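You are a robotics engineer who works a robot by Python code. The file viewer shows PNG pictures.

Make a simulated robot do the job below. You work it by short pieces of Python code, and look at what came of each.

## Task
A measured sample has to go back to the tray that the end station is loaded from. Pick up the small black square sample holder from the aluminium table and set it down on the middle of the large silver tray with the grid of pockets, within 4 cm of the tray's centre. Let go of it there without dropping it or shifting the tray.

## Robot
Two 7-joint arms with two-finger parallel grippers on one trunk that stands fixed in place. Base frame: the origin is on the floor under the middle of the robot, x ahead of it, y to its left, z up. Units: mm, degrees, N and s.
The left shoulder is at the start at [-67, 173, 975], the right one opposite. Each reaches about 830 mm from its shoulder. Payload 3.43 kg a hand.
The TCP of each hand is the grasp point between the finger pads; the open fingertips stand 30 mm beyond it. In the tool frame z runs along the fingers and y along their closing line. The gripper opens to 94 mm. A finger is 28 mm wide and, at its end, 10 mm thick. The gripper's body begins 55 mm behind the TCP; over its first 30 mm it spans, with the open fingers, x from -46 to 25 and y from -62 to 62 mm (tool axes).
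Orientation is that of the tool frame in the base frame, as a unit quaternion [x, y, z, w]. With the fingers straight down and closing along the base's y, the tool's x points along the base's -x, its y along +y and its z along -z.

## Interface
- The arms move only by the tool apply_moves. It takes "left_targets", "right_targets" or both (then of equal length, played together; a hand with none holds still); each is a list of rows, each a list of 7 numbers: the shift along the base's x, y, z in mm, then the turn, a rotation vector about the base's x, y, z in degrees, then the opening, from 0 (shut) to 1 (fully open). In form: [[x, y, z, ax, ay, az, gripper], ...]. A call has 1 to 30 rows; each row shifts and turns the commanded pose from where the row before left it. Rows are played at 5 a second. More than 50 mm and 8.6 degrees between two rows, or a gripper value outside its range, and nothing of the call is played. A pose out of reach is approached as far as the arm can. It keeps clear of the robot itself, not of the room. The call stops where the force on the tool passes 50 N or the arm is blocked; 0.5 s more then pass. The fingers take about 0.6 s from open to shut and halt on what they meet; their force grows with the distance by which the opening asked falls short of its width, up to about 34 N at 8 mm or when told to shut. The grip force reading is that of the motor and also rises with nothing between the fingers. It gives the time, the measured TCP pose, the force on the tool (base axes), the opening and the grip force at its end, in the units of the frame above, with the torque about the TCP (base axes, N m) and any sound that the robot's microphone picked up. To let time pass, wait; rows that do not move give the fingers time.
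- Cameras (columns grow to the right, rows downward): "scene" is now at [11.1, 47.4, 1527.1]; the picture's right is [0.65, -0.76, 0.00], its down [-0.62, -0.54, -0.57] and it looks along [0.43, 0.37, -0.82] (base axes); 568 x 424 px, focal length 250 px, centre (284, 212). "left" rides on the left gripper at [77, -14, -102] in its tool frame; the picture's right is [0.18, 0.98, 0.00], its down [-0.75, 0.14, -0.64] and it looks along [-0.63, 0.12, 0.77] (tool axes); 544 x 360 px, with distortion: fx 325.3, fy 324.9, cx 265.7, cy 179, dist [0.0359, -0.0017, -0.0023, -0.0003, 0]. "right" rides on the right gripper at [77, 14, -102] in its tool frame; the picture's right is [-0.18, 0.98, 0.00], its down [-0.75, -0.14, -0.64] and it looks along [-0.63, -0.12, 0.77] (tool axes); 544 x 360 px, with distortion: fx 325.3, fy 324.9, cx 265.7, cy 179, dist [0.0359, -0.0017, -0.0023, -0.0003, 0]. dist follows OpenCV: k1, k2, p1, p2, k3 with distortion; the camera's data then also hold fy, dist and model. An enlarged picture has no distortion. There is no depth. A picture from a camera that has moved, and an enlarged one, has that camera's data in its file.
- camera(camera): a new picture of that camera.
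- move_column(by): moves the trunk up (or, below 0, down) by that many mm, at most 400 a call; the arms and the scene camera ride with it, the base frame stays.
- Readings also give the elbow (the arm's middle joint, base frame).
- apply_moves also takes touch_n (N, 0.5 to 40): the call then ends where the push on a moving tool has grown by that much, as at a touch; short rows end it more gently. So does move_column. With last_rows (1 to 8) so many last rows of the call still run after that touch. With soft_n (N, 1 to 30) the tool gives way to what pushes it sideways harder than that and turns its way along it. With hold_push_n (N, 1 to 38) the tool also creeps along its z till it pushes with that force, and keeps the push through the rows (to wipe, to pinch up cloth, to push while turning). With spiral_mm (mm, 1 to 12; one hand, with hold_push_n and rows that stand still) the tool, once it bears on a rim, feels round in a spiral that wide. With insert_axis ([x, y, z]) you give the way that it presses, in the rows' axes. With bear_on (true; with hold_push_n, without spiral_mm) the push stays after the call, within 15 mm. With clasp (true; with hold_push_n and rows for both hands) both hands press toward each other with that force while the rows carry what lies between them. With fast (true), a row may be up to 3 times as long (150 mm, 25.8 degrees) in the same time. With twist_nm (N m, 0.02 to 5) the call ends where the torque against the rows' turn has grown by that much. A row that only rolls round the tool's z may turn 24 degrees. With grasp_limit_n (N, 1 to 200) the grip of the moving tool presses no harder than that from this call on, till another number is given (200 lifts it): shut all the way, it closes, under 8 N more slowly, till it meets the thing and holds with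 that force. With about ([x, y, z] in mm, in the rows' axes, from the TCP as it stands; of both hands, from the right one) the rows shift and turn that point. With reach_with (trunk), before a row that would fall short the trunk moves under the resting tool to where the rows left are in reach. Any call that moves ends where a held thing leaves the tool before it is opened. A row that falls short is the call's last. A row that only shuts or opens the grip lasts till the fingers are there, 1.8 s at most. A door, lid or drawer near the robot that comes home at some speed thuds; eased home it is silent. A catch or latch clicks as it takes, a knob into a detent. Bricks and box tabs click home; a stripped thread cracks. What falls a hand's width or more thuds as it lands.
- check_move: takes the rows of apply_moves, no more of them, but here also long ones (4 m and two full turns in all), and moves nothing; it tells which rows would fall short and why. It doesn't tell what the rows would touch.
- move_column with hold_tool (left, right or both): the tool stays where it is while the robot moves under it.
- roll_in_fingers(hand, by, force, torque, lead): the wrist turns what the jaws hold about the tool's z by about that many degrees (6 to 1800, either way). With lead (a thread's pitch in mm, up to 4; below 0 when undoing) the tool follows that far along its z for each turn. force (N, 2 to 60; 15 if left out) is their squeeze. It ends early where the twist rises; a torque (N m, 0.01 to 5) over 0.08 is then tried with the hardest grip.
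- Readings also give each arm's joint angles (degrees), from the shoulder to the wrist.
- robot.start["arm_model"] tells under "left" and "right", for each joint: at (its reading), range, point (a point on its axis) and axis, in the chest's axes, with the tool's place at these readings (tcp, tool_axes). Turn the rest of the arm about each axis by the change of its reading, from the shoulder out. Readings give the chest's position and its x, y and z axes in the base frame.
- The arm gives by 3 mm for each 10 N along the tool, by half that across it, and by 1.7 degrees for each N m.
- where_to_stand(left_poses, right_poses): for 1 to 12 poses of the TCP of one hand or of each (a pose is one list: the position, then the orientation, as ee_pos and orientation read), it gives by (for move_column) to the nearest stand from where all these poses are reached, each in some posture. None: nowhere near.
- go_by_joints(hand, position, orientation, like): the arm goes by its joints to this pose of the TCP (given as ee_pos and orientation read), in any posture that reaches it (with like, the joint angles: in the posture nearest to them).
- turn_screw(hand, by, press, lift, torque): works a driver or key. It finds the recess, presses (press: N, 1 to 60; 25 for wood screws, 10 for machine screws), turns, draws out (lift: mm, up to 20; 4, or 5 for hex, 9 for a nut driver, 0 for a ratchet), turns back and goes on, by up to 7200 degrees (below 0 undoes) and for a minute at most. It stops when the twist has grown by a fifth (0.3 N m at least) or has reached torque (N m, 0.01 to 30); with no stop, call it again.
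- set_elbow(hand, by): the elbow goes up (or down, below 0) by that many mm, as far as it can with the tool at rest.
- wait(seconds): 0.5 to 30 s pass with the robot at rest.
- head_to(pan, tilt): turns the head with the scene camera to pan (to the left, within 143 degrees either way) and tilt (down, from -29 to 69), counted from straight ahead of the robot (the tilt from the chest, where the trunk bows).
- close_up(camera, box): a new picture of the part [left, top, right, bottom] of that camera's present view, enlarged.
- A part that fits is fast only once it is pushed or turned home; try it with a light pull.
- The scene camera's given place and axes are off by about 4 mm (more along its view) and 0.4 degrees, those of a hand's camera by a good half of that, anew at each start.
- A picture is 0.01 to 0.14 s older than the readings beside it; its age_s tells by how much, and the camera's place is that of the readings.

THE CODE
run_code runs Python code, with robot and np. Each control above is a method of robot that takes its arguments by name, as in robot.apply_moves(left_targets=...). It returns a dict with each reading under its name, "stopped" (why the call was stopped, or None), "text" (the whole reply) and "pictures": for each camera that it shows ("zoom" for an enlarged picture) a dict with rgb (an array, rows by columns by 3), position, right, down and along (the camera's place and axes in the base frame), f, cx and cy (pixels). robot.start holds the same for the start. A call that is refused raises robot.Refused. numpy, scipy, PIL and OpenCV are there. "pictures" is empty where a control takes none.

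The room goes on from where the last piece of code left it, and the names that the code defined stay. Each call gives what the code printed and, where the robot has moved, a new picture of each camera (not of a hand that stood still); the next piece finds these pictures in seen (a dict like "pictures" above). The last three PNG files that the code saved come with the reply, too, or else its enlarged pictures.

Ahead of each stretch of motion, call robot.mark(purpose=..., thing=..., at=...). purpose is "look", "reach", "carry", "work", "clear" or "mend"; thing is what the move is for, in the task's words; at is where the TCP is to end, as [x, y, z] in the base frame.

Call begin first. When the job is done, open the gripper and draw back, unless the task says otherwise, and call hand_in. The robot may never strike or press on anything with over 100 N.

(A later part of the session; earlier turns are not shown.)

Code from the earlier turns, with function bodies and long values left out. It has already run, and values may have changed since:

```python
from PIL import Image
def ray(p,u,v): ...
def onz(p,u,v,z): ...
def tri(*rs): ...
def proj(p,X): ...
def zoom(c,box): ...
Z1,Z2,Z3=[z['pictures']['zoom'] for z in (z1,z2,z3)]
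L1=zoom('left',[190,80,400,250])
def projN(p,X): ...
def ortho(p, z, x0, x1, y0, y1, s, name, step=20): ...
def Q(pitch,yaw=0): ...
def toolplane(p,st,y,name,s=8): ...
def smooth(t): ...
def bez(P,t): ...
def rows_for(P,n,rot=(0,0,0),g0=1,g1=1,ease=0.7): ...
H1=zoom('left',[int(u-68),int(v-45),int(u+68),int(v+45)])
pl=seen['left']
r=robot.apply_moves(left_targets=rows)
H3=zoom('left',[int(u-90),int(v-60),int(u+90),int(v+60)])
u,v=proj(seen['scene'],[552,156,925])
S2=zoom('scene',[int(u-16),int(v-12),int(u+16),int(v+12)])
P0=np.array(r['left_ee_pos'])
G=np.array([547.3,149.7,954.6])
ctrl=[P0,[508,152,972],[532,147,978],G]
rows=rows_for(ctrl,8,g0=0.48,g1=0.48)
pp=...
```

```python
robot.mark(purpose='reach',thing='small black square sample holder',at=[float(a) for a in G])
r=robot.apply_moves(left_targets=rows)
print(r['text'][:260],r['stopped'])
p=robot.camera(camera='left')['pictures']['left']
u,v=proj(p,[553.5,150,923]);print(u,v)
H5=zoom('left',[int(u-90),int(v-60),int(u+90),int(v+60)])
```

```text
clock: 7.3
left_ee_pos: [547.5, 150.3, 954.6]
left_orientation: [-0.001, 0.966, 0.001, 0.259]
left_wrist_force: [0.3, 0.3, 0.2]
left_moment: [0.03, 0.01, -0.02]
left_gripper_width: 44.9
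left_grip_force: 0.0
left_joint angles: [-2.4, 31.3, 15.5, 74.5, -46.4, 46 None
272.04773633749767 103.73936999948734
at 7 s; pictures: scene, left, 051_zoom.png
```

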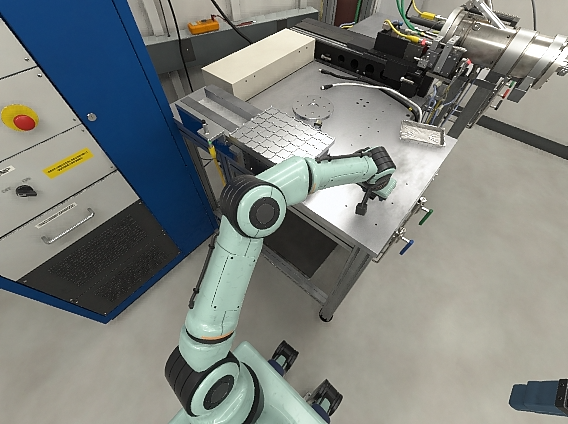

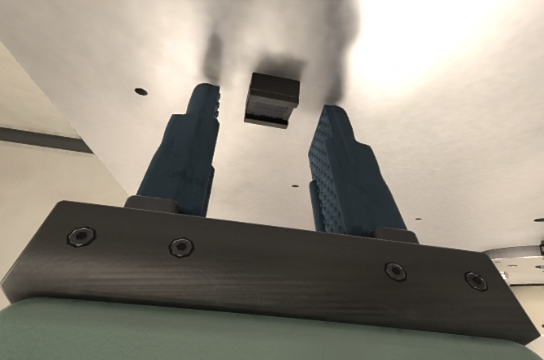

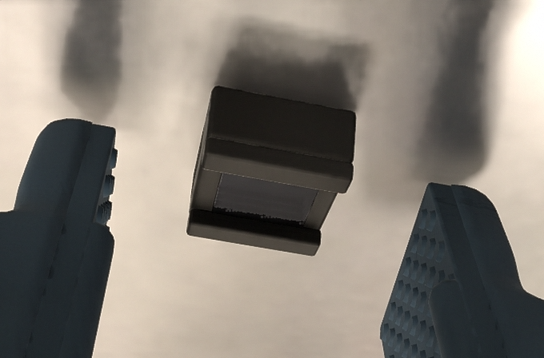

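```python
for z in (915,916,917,918):
    a,b=onz(H5,212,85,z),onz(H5,356,111,z);print(z,a,b,np.linalg.norm(a-b),onz(H5,186,235,z+13.5),onz(H5,318,256,z+13.5))
print('finger corners',onz(H5,115,126,921.6),onz(H5,428,182,921.6))
for z in (915,916,917,918):
    a,b=onz(H1,215,79,z),onz(H1,361,106,z);print(z,np.linalg.norm(a-b))
```

```text
915 [544.8 139.1 915. ] [544.8 160.  915. ] 20.850965207268406 [563.8 138.8 928.5] [563.6 159.6 928.5]
916 [543.6 139.1 916. ] [543.5 159.7 916. ] 20.618253542008727 [562.  138.8 929.5] [561.9 159.3 929.5]
917 [542.3 139.  917. ] [542.3 159.4 917. ] 20.385541876749024 [560.3 138.7 930.5] [560.1 159.  930.5]
918 [541. 139. 918.] [541.  159.1 918. ] 20.152830211489317 [558.5 138.7 931.5] [558.4 158.6 931.5]
finger corners [548.9 126.5 921.6] [549.3 172.4 921.6]
915 20.649641491620457
916 20.498693819898115
917 20.347746148175716
918 20.196798476453374
at 7 s; pictures: none, as the robot has not moved
```

```python
robot.mark(purpose='reach',thing='small black square sample holder',at=[float(a) for a in G])
r=robot.apply_moves(left_targets=[[0,0,0,0,0,0,0]],grasp_limit_n=15)
print(r['text'][:260],r['stopped'])
H6=zoom('left',[182,43,362,163])
rg=r
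```

```text
clock: 9.1
left_ee_pos: [547.6, 150.4, 954.4]
left_orientation: [-0.001, 0.966, 0.001, 0.259]
left_wrist_force: [0.1, -0.9, 0.1]
left_mean force: [0.03, 0.04, -0.04]
left_moment: [-0.01, 0.02, 0.0]
left_gripper_width: 19.8
left_grip_force: 13.2
left_joint angl None
at 9 s; pictures: scene, left, 054_zoom.png
```

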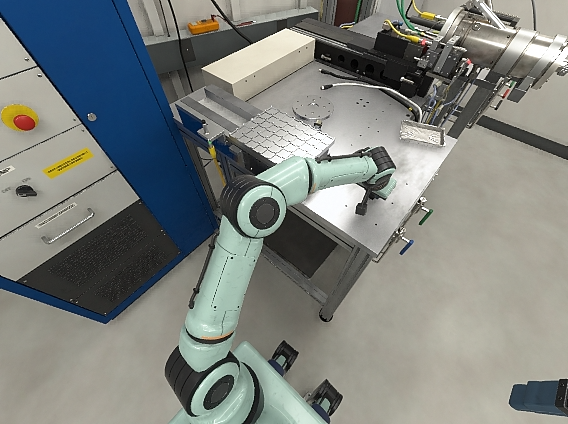

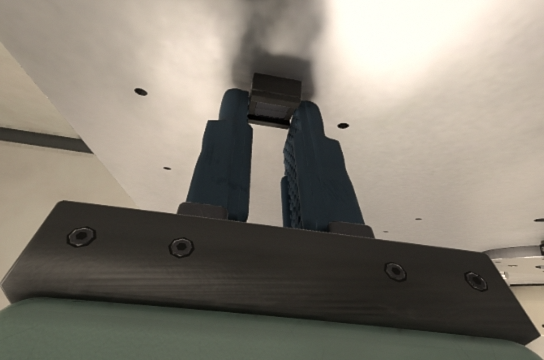

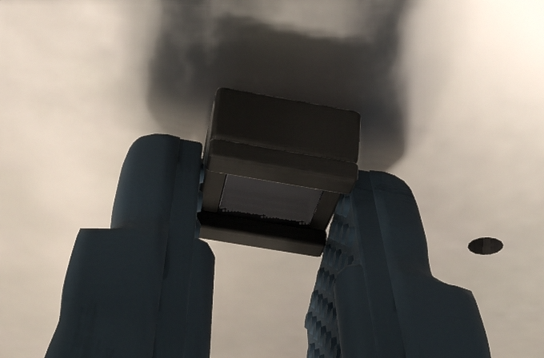

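```python
P0=np.array(r['left_ee_pos'])
A=np.array([448,429,1108.])
ctrl=[P0,[540,150,1070],[480,215,1165],[445,410,1145],A]
rows=rows_for(ctrl,16,g0=0,g1=0)
pp=P0.copy()
for row in rows:
    pp=pp+row[:3];print(pp,'holder bottom',pp+[5,0,-37.5],round(np.linalg.norm(row[:3])))
print(robot.check_move(left_targets=rows)['text'])
```

```text
[546.6 150.6 966.6] holder bottom [551.6 150.6 929.1] 12
[544.2 152.2 985. ] holder bottom [549.2 152.2 947.5] 19
[ 539.9  156.3 1007.9] holder bottom [544.9 156.3 970.4] 24
[ 533.2  164.6 1033.3] holder bottom [538.2 164.6 995.8] 28
[ 524.1  178.5 1059.2] holder bottom [ 529.1  178.5 1021.7] 31
[ 513.1  198.7 1083.4] holder bottom [ 518.1  198.7 1045.9] 33
[ 500.9  225.1 1103.9] holder bottom [ 505.9  225.1 1066.4] 36
[ 488.5  256.8 1119.5] holder bottom [ 493.5  256.8 1082. ] 37
[ 476.8  291.7 1129.5] holder bottom [ 481.8  291.7 1092. ] 38
[ 466.7  326.8 1133.8] holder bottom [ 471.7  326.8 1096.3] 37
[ 458.7  359.2 1133.5] holder bottom [ 463.7  359.2 1096. ] 33
[ 453.1  386.3 1129.6] holder bottom [ 458.1  386.3 1092.1] 28
[ 449.8  406.5 1123.7] holder bottom [ 454.8  406.5 1086.2] 21
[ 448.2  419.4 1117.4] holder bottom [ 453.2  419.4 1079.9] 14
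[ 447.8  426.3 1111.9] holder bottom [ 452.8  426.3 1074.4] 9
[ 448.  429. 1108.] holder bottom [ 453.   429.  1070.5] 5
every row is in reach
at 9 s; pictures: scene
```

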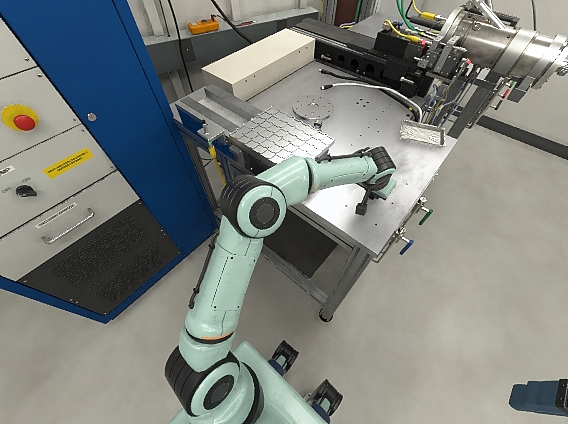

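```python
robot.mark(purpose='carry',thing='small black square sample holder',at=[449,430,1074])
r=robot.apply_moves(left_targets=rows)
print(r['text'],r['stopped'])
pa=robot.camera(camera='left')['pictures']['left']
H7=zoom('left',[150,0,400,165])
ra=r
```

```text
clock: 12.7
left_ee_pos: [448.3, 428.4, 1108.9]
left_orientation: [-0.001, 0.966, 0.001, 0.259]
left_wrist_force: [1.2, 0.7, 0.5]
left_moment: [-0.01, 0.01, -0.03]
left_gripper_width: 19.8
left_grip_force: 12.7
left_joint angles: [27.3, 12.8, 14.0, 58.1, -9.3, 66.4, -21.8]
left_elbow: [72.2, 314.7, 1229.5]
right_ee_pos: [197.0, -240.2, 1157.0]
right_orientation: [0.001, 1.0, 0.0, 0.0]
right_wrist_force: [-0.4, -0.3, -0.2]
right_moment: [-0.03, 0.0, 0.02]
right_gripper_width: 93.9
right_grip_force: 0.1
right_joint angles: [9.7, -20.0, 20.0, 94.4, -14.6, 98.0, 5.1]
right_elbow: [-89.9, -259.2, 1289.1]
left joints allow a turn about the tool's z of: [160.0, -200.0]
trunk travel left (down, up): [-253.0, 82.0]
chest position: [-95.9, -0.6, 979.9]
chest axes: [[0.9869, 0.0, -0.1615], [0.0, 1.0, -0.0001], [0.1615, 0.0001, 0.9869]]
head pan, tilt: [40.9, 55.2] None
at 13 s; pictures: scene, left, 060_zoom.png
```

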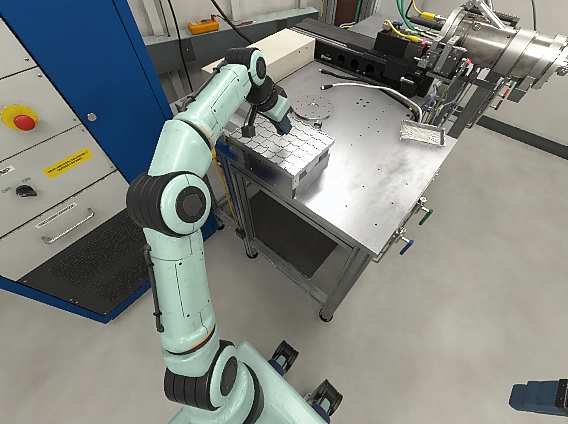

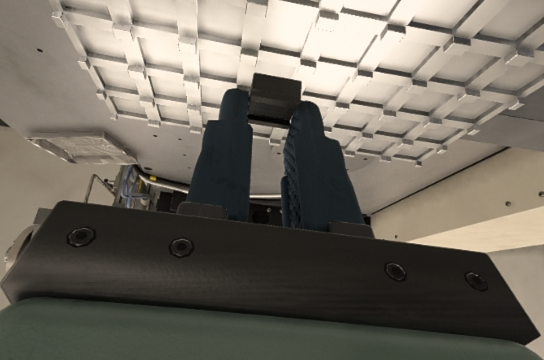

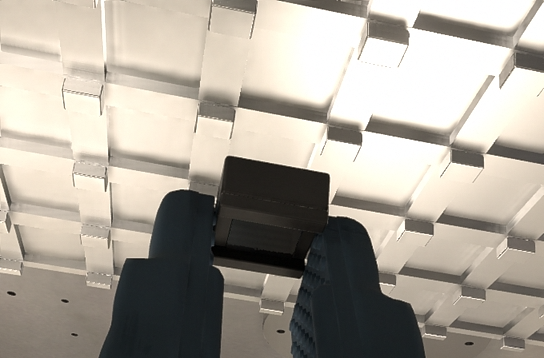

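```python
H8=zoom('left',[182,43,362,163])
print(proj(H8,onz(H6,218,88,917)+np.array(ra['left_ee_pos'])-np.array(rg['left_ee_pos'])))
ortho(pa,1039,400,600,300,620,3,'o1.png')
H9=zoom('left',[215,0,365,99])
Image.fromarray(np.vstack([H8['rgb'],H9['rgb']])).save('h.png')
ortho(H7,1039,420,520,370,490,8,'o2.png',step=10)
```

```text
[202.   88.7]
at 13 s; pictures: o1.png, h.png, o2.png
```

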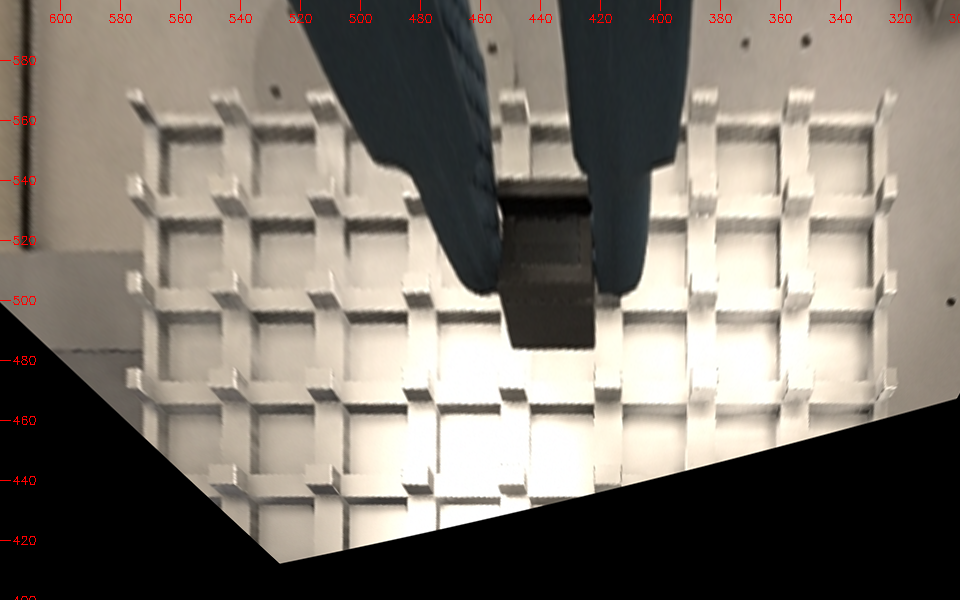

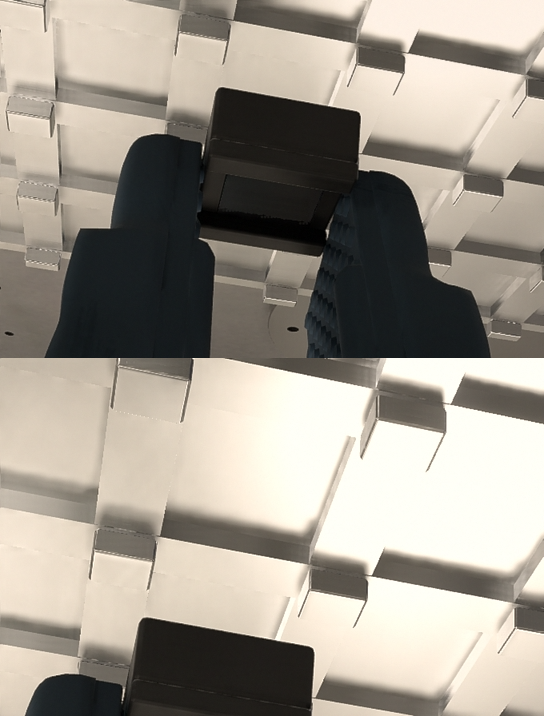

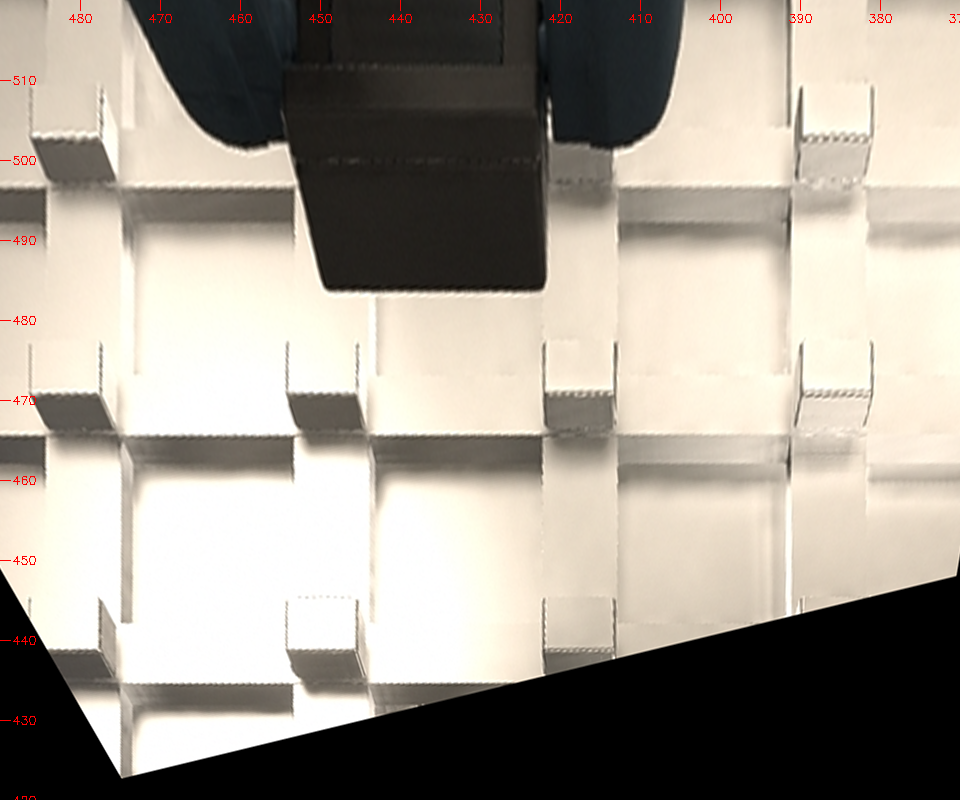

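```python
np.set_printoptions(precision=2,suppress=True)
def tocam(p,X): q=X-p['position'];return np.array([q@p['right'],q@p['down'],q@p['along']])
def fromcam(p,c): return p['position']+c[0]*p['right']+c[1]*p['down']+c[2]*p['along']
c=robot.camera(camera='left');print(c['text'][:200])
print(H6['position'],H6['along'].tolist(),pa['position'],pa['along'].tolist(),H8['position'],c['pictures']['left']['position'])
ortho(H6,917,530,580,125,175,14,'o1.png',step=5)
dz=pa['position'][2]-H6['position'][2]
Hh=zoom('left',[232,62,322,122])
ortho(Hh,917+dz,430,480,405,455,14,'o2.png',step=5)
ortho(H9,1039,430,480,405,455,14,'o3.png',step=5)
print(dz+917)
```

```text
taken
[ 431.   134.9 1004.5] [0.9298, 0.1186, -0.3483] [ 330.8  415.  1159. ] [0.9301, 0.1184, -0.3476] [ 330.8  415.  1159. ] [ 330.8  415.  1159. ]
1071.5
at 13 s; pictures: o1.png, o2.png, o3.png
```

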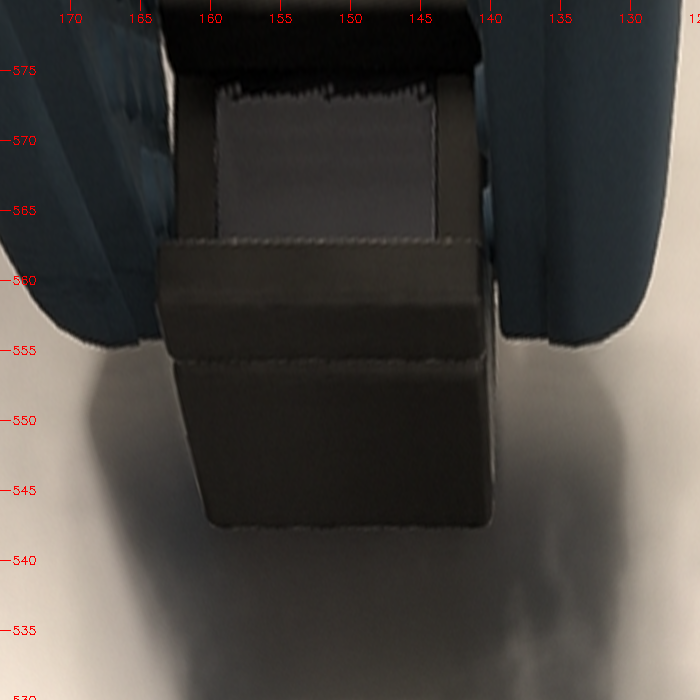

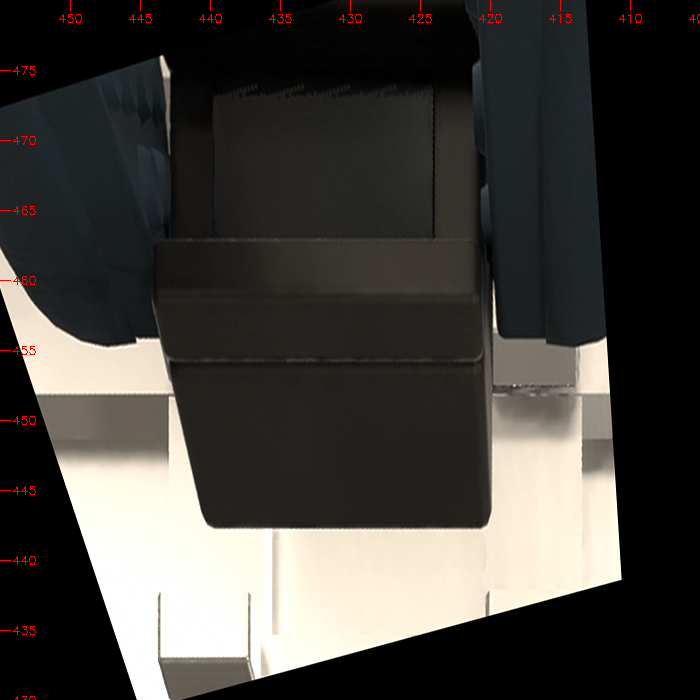

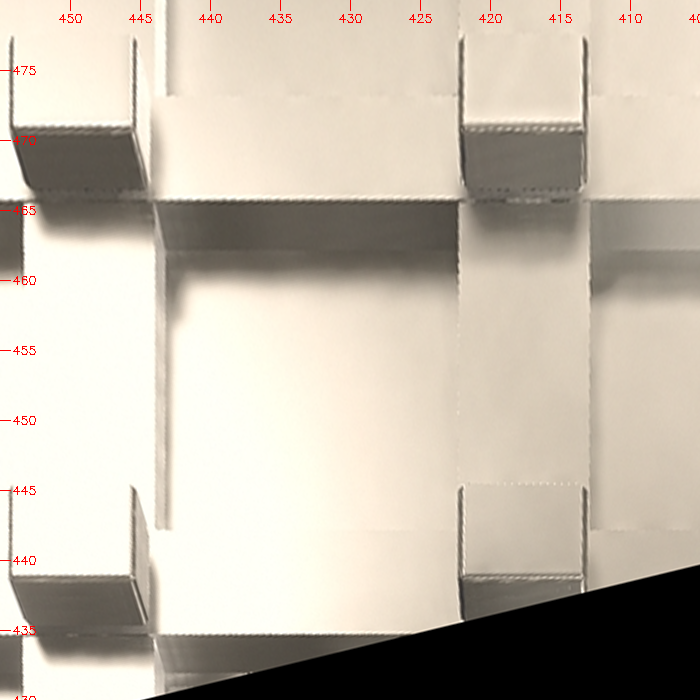

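```python
robot.mark(purpose='carry',thing='small black square sample holder',at=[448,433.4,1073.3])
r=robot.apply_moves(left_targets=rows_for([[0,0,0],[0.6,2.9,-12],[0.65,2.95,-26]],4,g0=0,g1=0))
print(r['text'][:230],r['stopped'])
Hb=zoom('left',[205,35,355,134])
print(Hb['position'])
zb=917+Hb['position'][2]-H6['position'][2];print(zb)
ortho(Hb,zb,430,480,405,455,14,'o2.png',step=5)
ortho(Hb,1039,425,475,405,455,14,'o3.png',step=5)
Image.fromarray(Hb['rgb']).save('h.png')
```

```text
clock: 14.1
left_ee_pos: [449.5, 432.3, 1083.4]
left_orientation: [-0.001, 0.966, 0.001, 0.259]
left_wrist_force: [-0.4, -0.2, 0.7]
left_moment: [0.03, -0.02, 0.01]
left_gripper_width: 19.8
left_grip_force: 13.1
left_joint angles: None
[ 331.3  417.7 1131.9]
1044.4
at 14 s; pictures: scene, left, o2.png, o3.png, h.png
```

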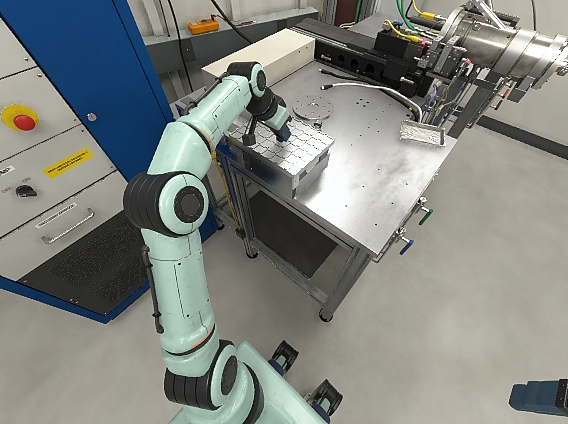

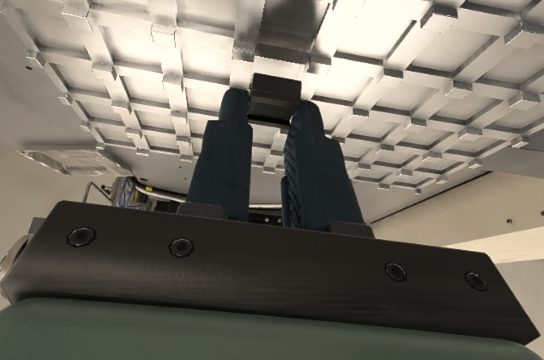

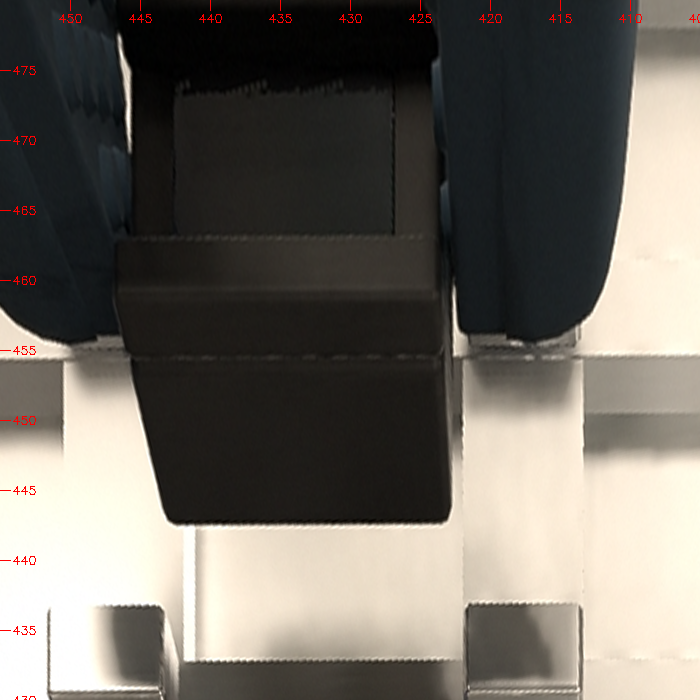

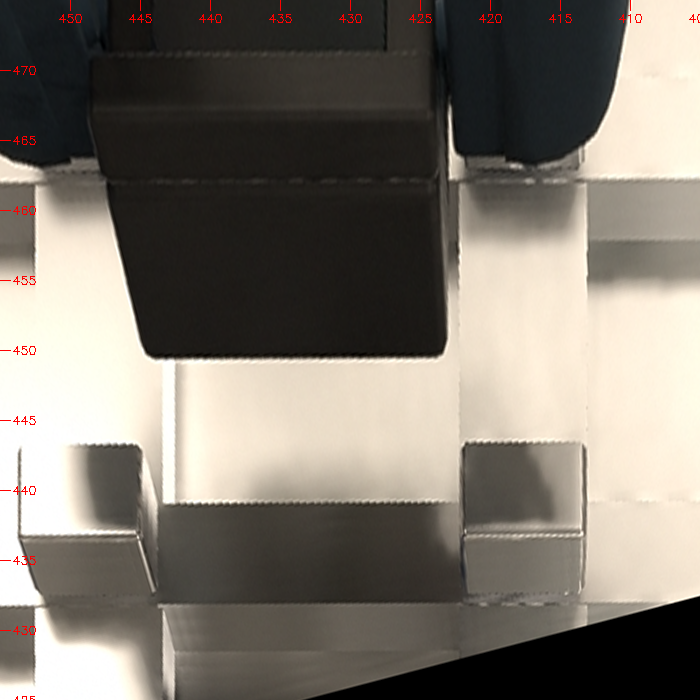

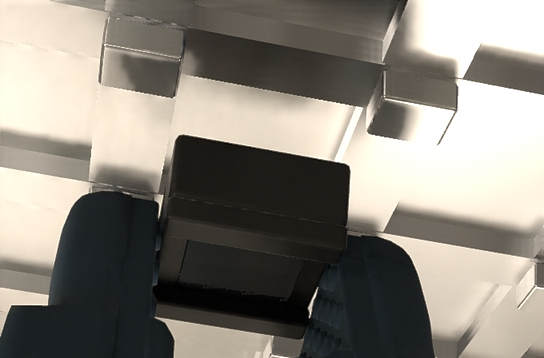

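```python
pb=robot.camera(camera='left')['pictures']['left']
print(pb['position'],pb['along'].tolist(),Hb['along'].tolist(),seen['left']['position'])
Hc=zoom('left',[150,0,400,165])
ortho(pb,1039,400,600,300,620,3,'o1.png')
ortho(Hc,1039,420,520,370,490,8,'o2.png',step=10)
ortho(L1,1039,365,485,310,490,6,'o3.png',step=10)
```

```text
[ 331.3  417.7 1131.9] [0.9296, 0.1203, -0.3482] [0.9296, 0.1203, -0.3482] [ 331.3  417.7 1131.9]
at 14 s; pictures: o1.png, o2.png, o3.png
```

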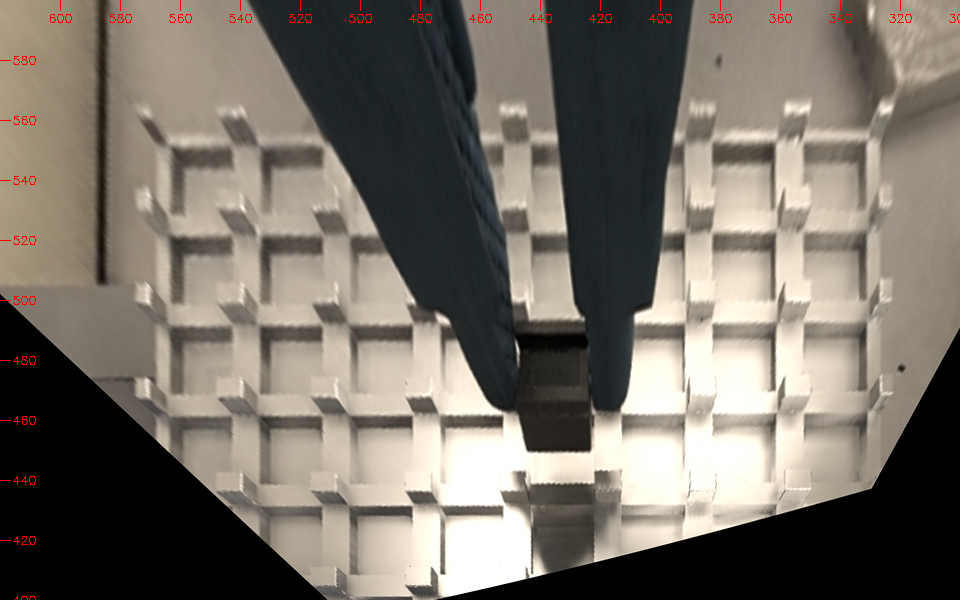

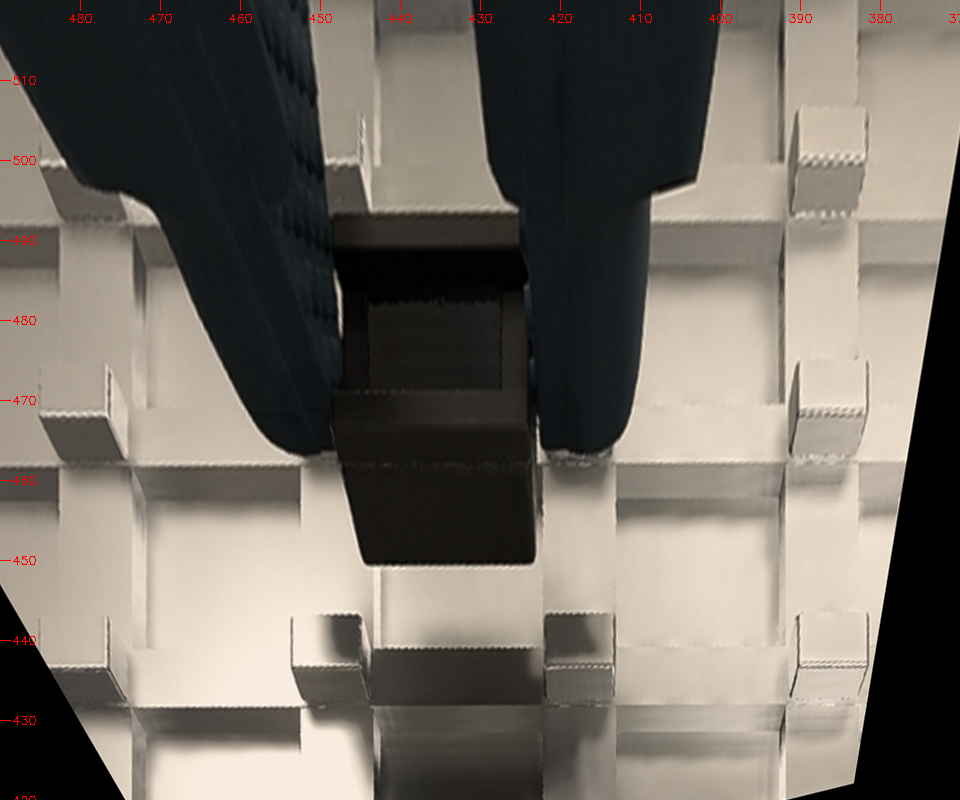

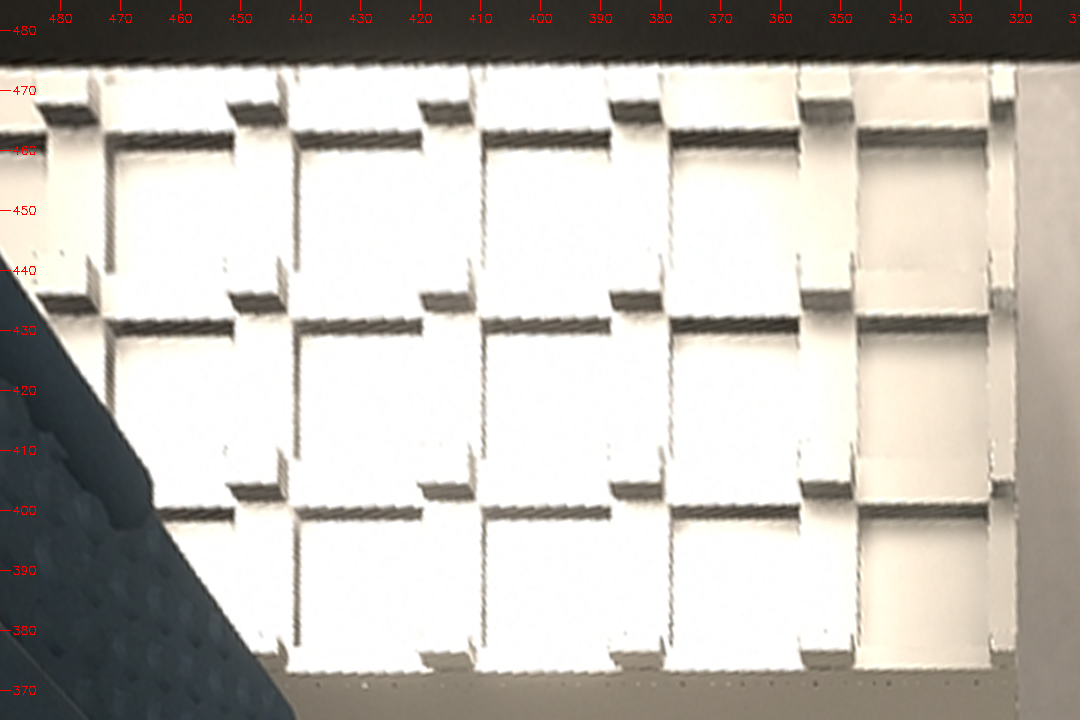

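```python
u,v=proj(seen['scene'],[455,440,1038]);print(u,v)
S3=zoom('scene',[int(u-24),int(v-18),int(u+24),int(v+18)])
Image.fromarray(S3['rgb']).save('h.png')
ortho(S3,1031,420,500,395,485,10,'o1.png',step=5)
ortho(Hc,1031,420,500,395,485,10,'o2.png',step=5)
```

```text
281.79346408762854 141.76454477471714
at 14 s; pictures: h.png, o1.png, o2.png
```

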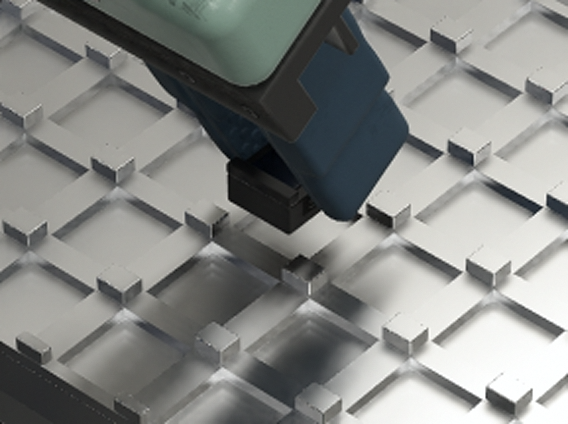

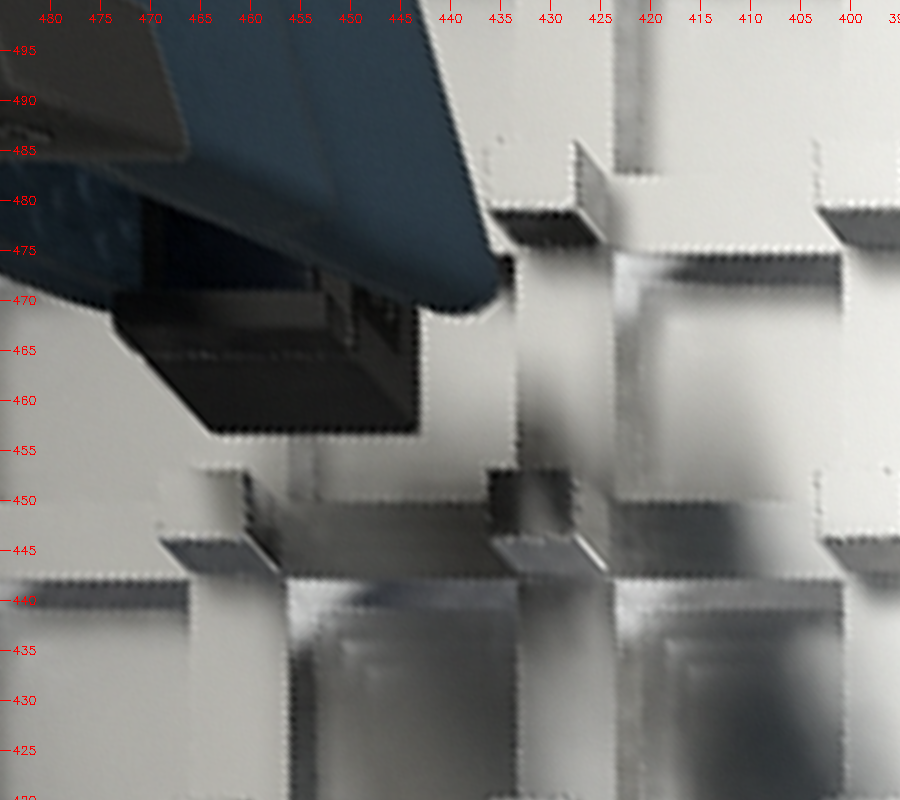

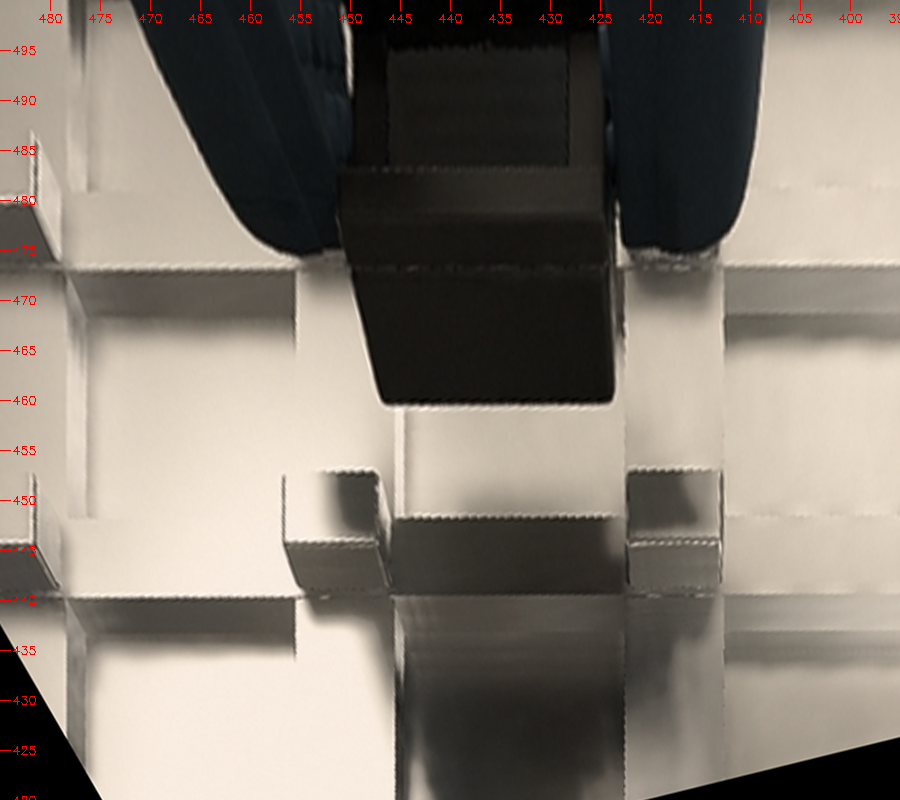

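```python
robot.mark(purpose='carry',thing='small black square sample holder',at=[454,434.4,1066])
rows=[[2.5,0.4,-2,0,0,0,0],[2.6,0.4,-3,0,0,0,0],[1.0,0.2,-3,0,0,0,0],[0,0,-2.5,0,0,0,0],[0,0,-2,0,0,0,0],[0,0,-1.5,0,0,0,0],[0,0,-1,0,0,0,0],[0,0,-0.7,0,0,0,0],[0,0,-0.6,0,0,0,0]]
r=robot.apply_moves(left_targets=rows,touch_n=2.5)
print(r['text'][:330],r['stopped'])
Hd=zoom('left',[205,45,355,144]);print(Hd['position'])
S4=zoom('scene',[257,123,305,159])
```

```text
clock: 16.0
left_ee_pos: [455.3, 431.6, 1072.3]
left_orientation: [0.0, 0.966, 0.001, 0.258]
left_wrist_force: [-0.6, 0.1, 1.1]
left_moment: [0.03, 0.02, 0.04]
left_gripper_width: 19.8
left_grip_force: 12.8
left_joint angles: [31.9, 13.8, 18.0, 63.6, -10.3, 60.2, -21.7]
left_elbow: [74.3, 323.2, 1225.7]
right_ee_pos: [196.9, -24 stopped in row 7 (left hand): the force on the tool changed by as much as was asked; the commanded pose now lies on the row's line, as far along as the tool got
[ 337.3  418.3 1122.9]
at 16 s; pictures: scene, left, 073_zoom.png, 074_zoom.png
```

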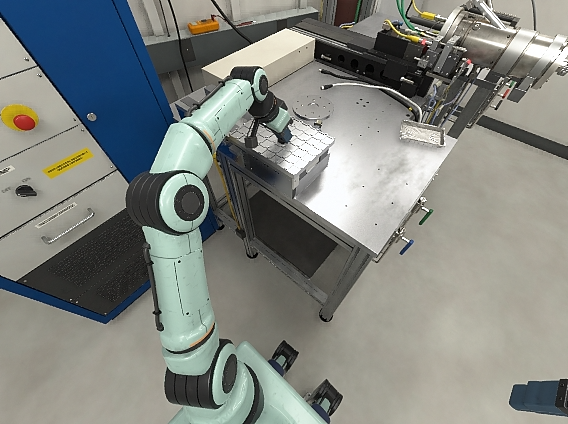

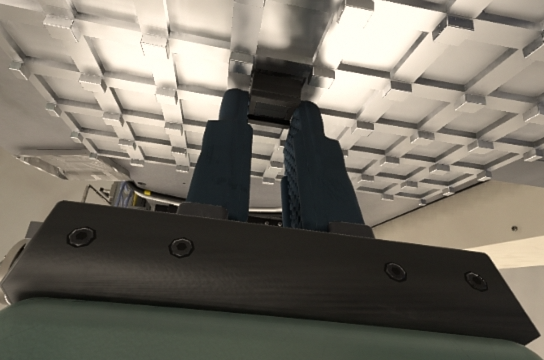

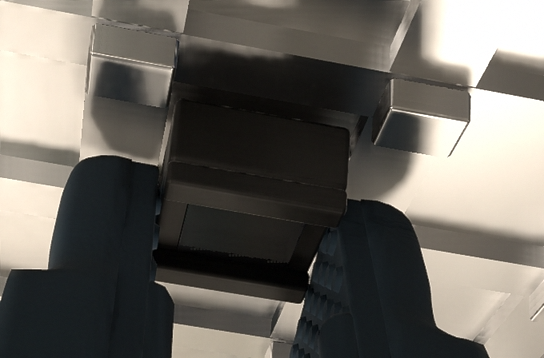

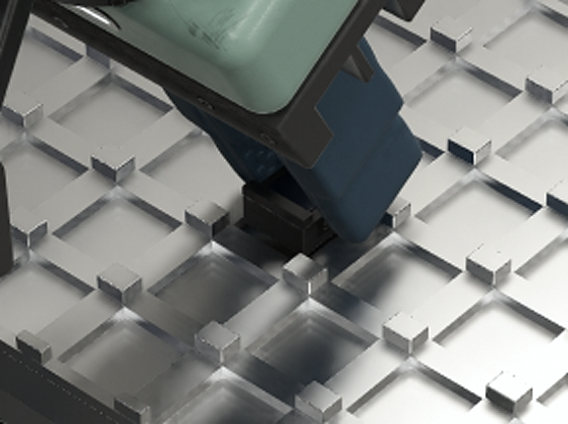

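```python
print(r['text'])
def gam(p,g=0.55):
    q=dict(p);q['rgb']=(255*(p['rgb']/255.)**g).astype('uint8');return q
Hd=zoom('left',[205,45,355,144]);print(Hd['position'])
ortho(gam(S4),1031,420,500,395,485,10,'o1.png',step=5)
ortho(gam(Hd),1031,420,500,395,485,10,'o2.png',step=5)
```

```text
clock: 16.0
left_ee_pos: [455.3, 431.6, 1072.3]
left_orientation: [0.0, 0.966, 0.001, 0.258]
left_wrist_force: [-0.6, 0.1, 1.1]
left_moment: [0.03, 0.02, 0.04]
left_gripper_width: 19.8
left_grip_force: 12.8
left_joint angles: [31.9, 13.8, 18.0, 63.6, -10.3, 60.2, -21.7]
left_elbow: [74.3, 323.2, 1225.7]
right_ee_pos: [196.9, -240.3, 1157.0]
right_orientation: [0.001, 1.0, 0.0, 0.0]
right_wrist_force: [-0.1, 0.1, 0.3]
right_moment: [-0.01, -0.03, 0.0]
right_gripper_width: 93.9
right_grip_force: 0.0
right_joint angles: [9.7, -19.9, 20.0, 94.3, -14.6, 98.0, 5.1]
right_elbow: [-89.9, -259.2, 1289.1]
left joints allow a turn about the tool's z of: [160.0, -200.0]
trunk travel left (down, up): [-253.0, 82.0]
chest position: [-96.1, -0.7, 979.5]
chest axes: [[0.9869, 0.0, -0.1616], [0.0, 1.0, 0.0], [0.1616, 0.0, 0.9869]]
head pan, tilt: [40.9, 55.2]
stopped in row 7 (left hand): the force on the tool changed by as much as was asked; the commanded pose now lies on the row's line, as far along as the tool got
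[ 337.3  418.3 1122.9]
at 16 s; pictures: o1.png, o2.png
```

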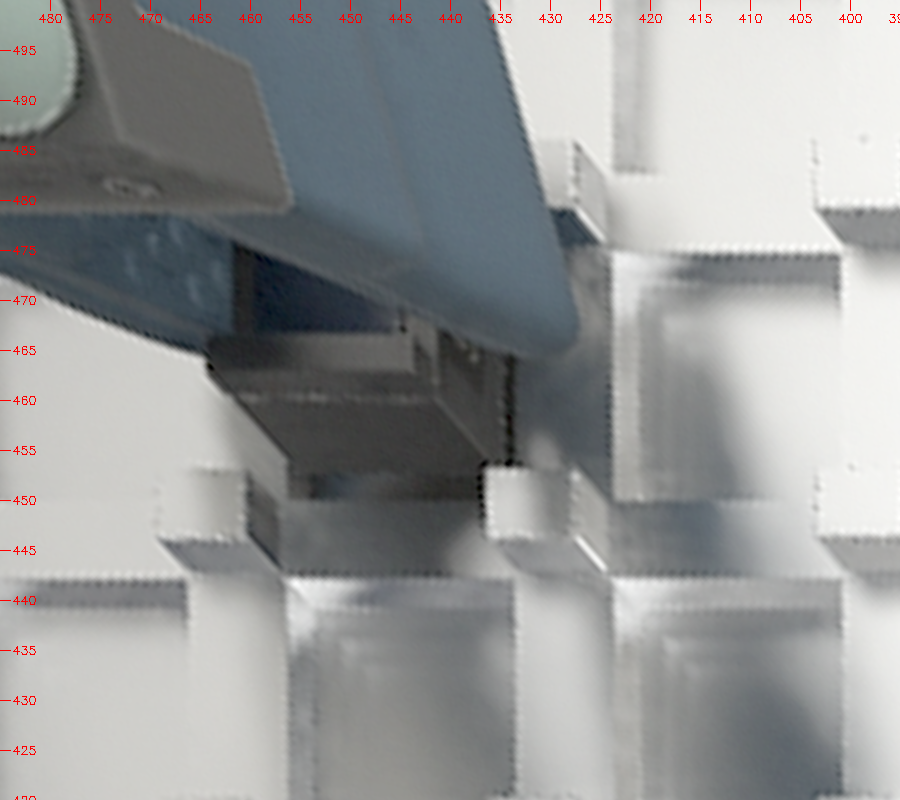

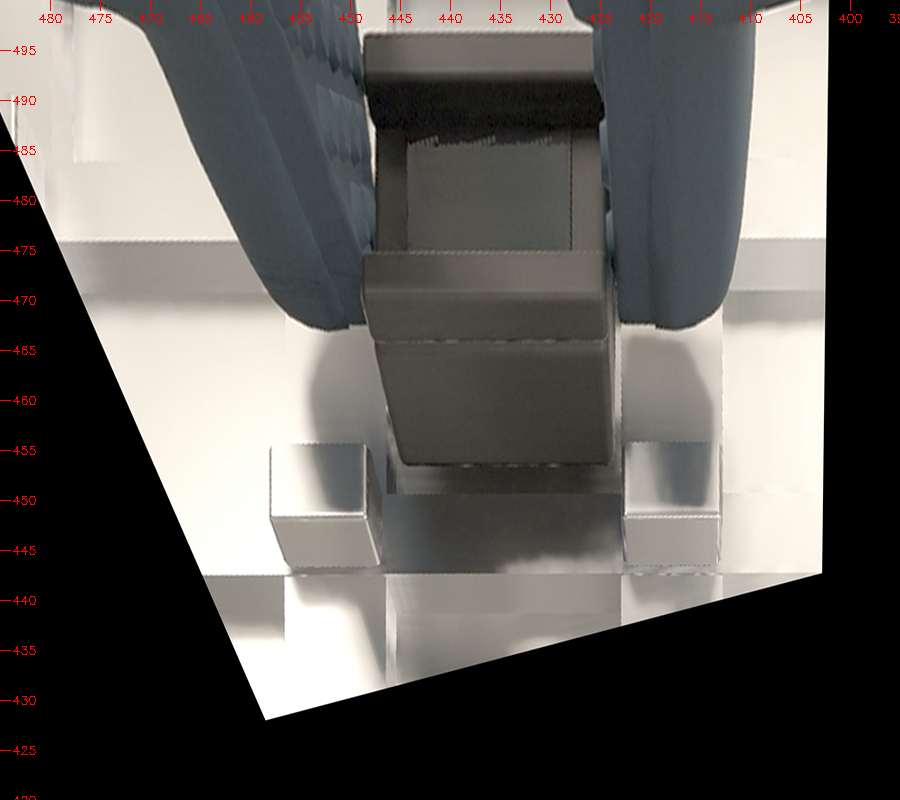

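```python
robot.mark(purpose='carry',thing='small black square sample holder',at=[453.5,432,1068.5])
rows=[[-1.0,0.1,0.2,0,0,0,0],[-0.7,0,0,0,0,0,0],[0,0,-0.8,0,0,0,0],[0,0,-1.0,0,0,0,0],[0,0,-1.0,0,0,0,0],[0,0,-0.7,0,0,0,0],[0,0,-0.5,0,0,0,0]]
r=robot.apply_moves(left_targets=rows,touch_n=2.5)
print(r['text'][:230],r['stopped'])
He=zoom('left',[205,45,355,144]);print(He['position'])
S5=zoom('scene',[257,123,305,159])
ortho(gam(S5),1031,420,500,395,485,10,'o1.png',step=5)
ortho(gam(He),1031,420,500,395,485,10,'o2.png',step=5)
```

```text
clock: 17.5
left_ee_pos: [452.8, 433.3, 1069.7]
left_orientation: [-0.001, 0.966, 0.001, 0.258]
left_wrist_force: [0.2, 0.5, 1.3]
left_moment: [-0.03, -0.03, -0.01]
left_gripper_width: 19.8
left_grip_force: 13.0
left_joint angles: None
[ 336.   418.7 1119.1]
at 18 s; pictures: scene, o1.png, o2.png
```

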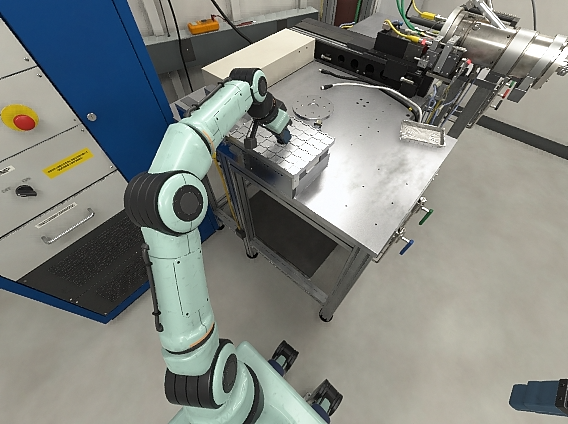

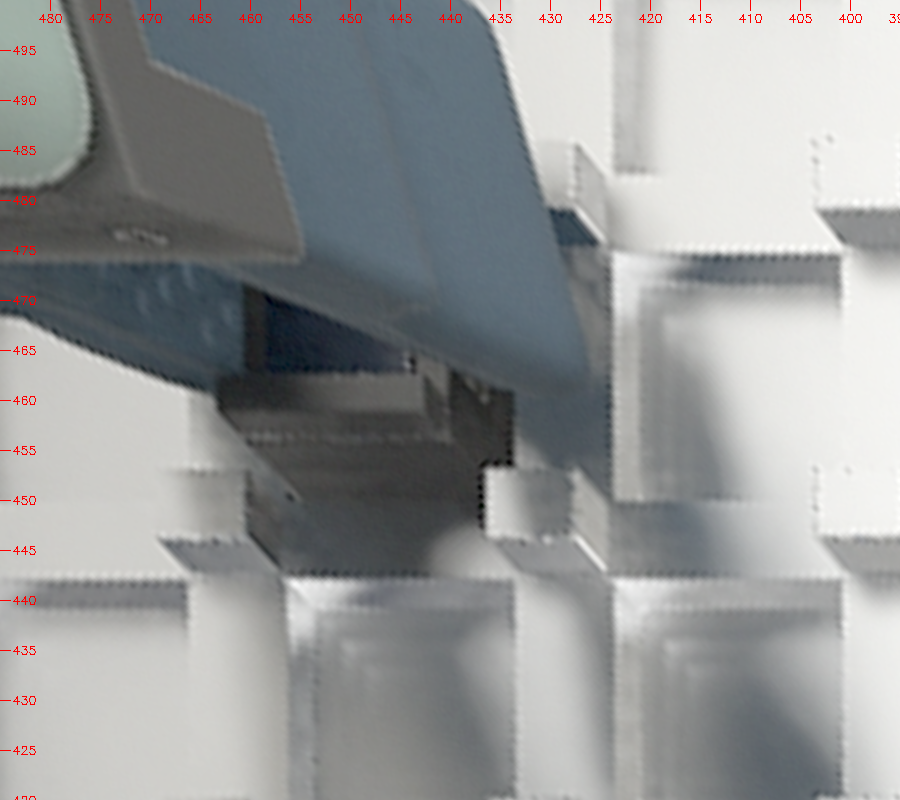

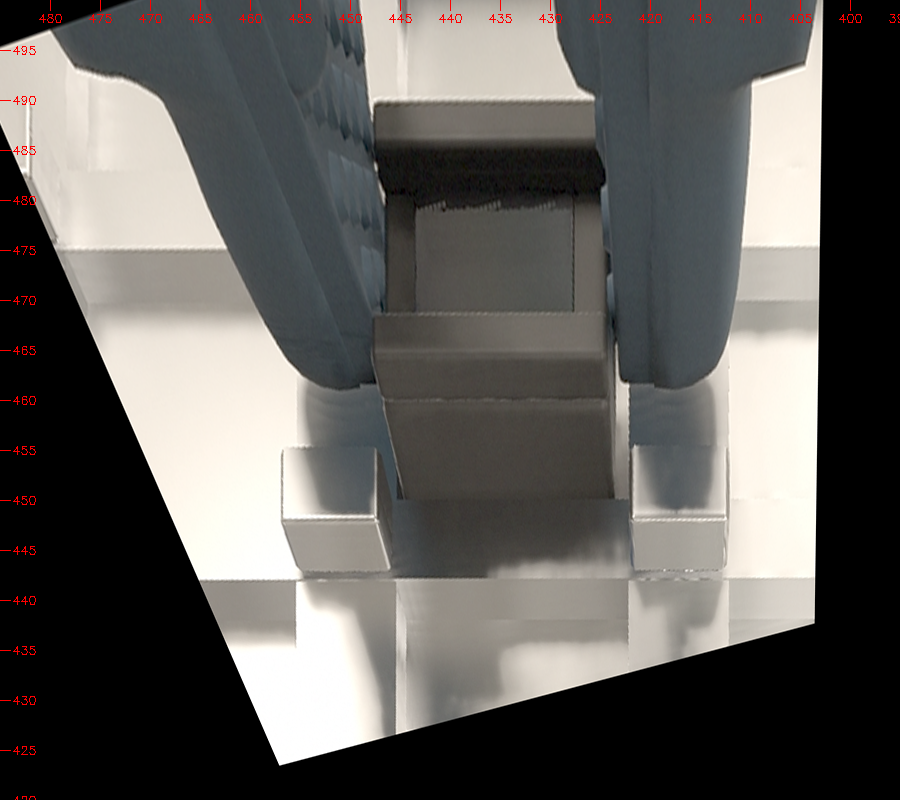

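```python
P0=np.array(r['left_ee_pos']);E=P0+[-75,-15,105]
robot.mark(purpose='clear',thing='small black square sample holder',at=[float(a) for a in E])
rows=[[0,0,0,0,0,0,0.4]]+rows_for([P0,P0+[-8,0,45],E],8,g0=0.4,g1=1.0)
for row in rows: row[6]=min(1.0,row[6])
ck=robot.check_move(left_targets=rows)['text'];print(ck)
if 'every row' in ck:
    r=robot.apply_moves(left_targets=rows)
    print(r['text'],r['stopped'])
    S6=zoom('scene',[257,123,305,159])
    T2=zoom('scene',[195,85,345,197])
    ortho(T2,1039,350,600,300,620,3,'o1.png')
    Image.fromarray(S6['rgb']).save('h.png')
    p=robot.camera(camera='left')['pictures']['left'];u,v=proj(p,[460,434,1036]);print(u,v)
    v=max(v,40)
    Hf=zoom('left',[int(u-60),int(v-40),int(u+60),int(v+40)])
    Image.fromarray(Hf['rgb'][::-1,::-1]).save('h2.png')
```

```text
every row is in reach
clock: 20.0
left_ee_pos: [378.1, 418.3, 1172.5]
left_orientation: [-0.002, 0.966, -0.002, 0.258]
left_wrist_force: [-0.2, -0.2, 0.1]
left_moment: [0.0, -0.01, 0.01]
left_gripper_width: 94.1
left_grip_force: 0.0
left_joint angles: [33.4, 0.5, 17.1, 63.5, -4.6, 73.0, -23.9]
left_elbow: [15.0, 296.4, 1261.6]
right_ee_pos: [196.8, -240.4, 1157.0]
right_orientation: [0.001, 1.0, 0.0, 0.0]
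right_wrist_force: [0.5, -0.8, 0.5]
right_moment: [-0.03, 0.02, -0.03]
right_gripper_width: 93.9
right_grip_force: 0.0
right_joint angles: [9.7, -19.9, 20.0, 94.3, -14.6, 98.0, 5.1]
right_elbow: [-89.9, -259.2, 1289.1]
left joints allow a turn about the tool's z of: [140.0, -190.0]
trunk travel left (down, up): [-253.0, 82.0]
chest position: [-96.1, -0.8, 979.5]
chest axes: [[0.9869, 0.0, -0.1616], [0.0, 1.0, 0.0001], [0.1616, -0.0001, 0.9869]]
head pan, tilt: [40.9, 55.2] None
287.39691248348026 44.40612318974996
at 20 s; pictures: scene, left, o1.png, h.png, h2.png
```

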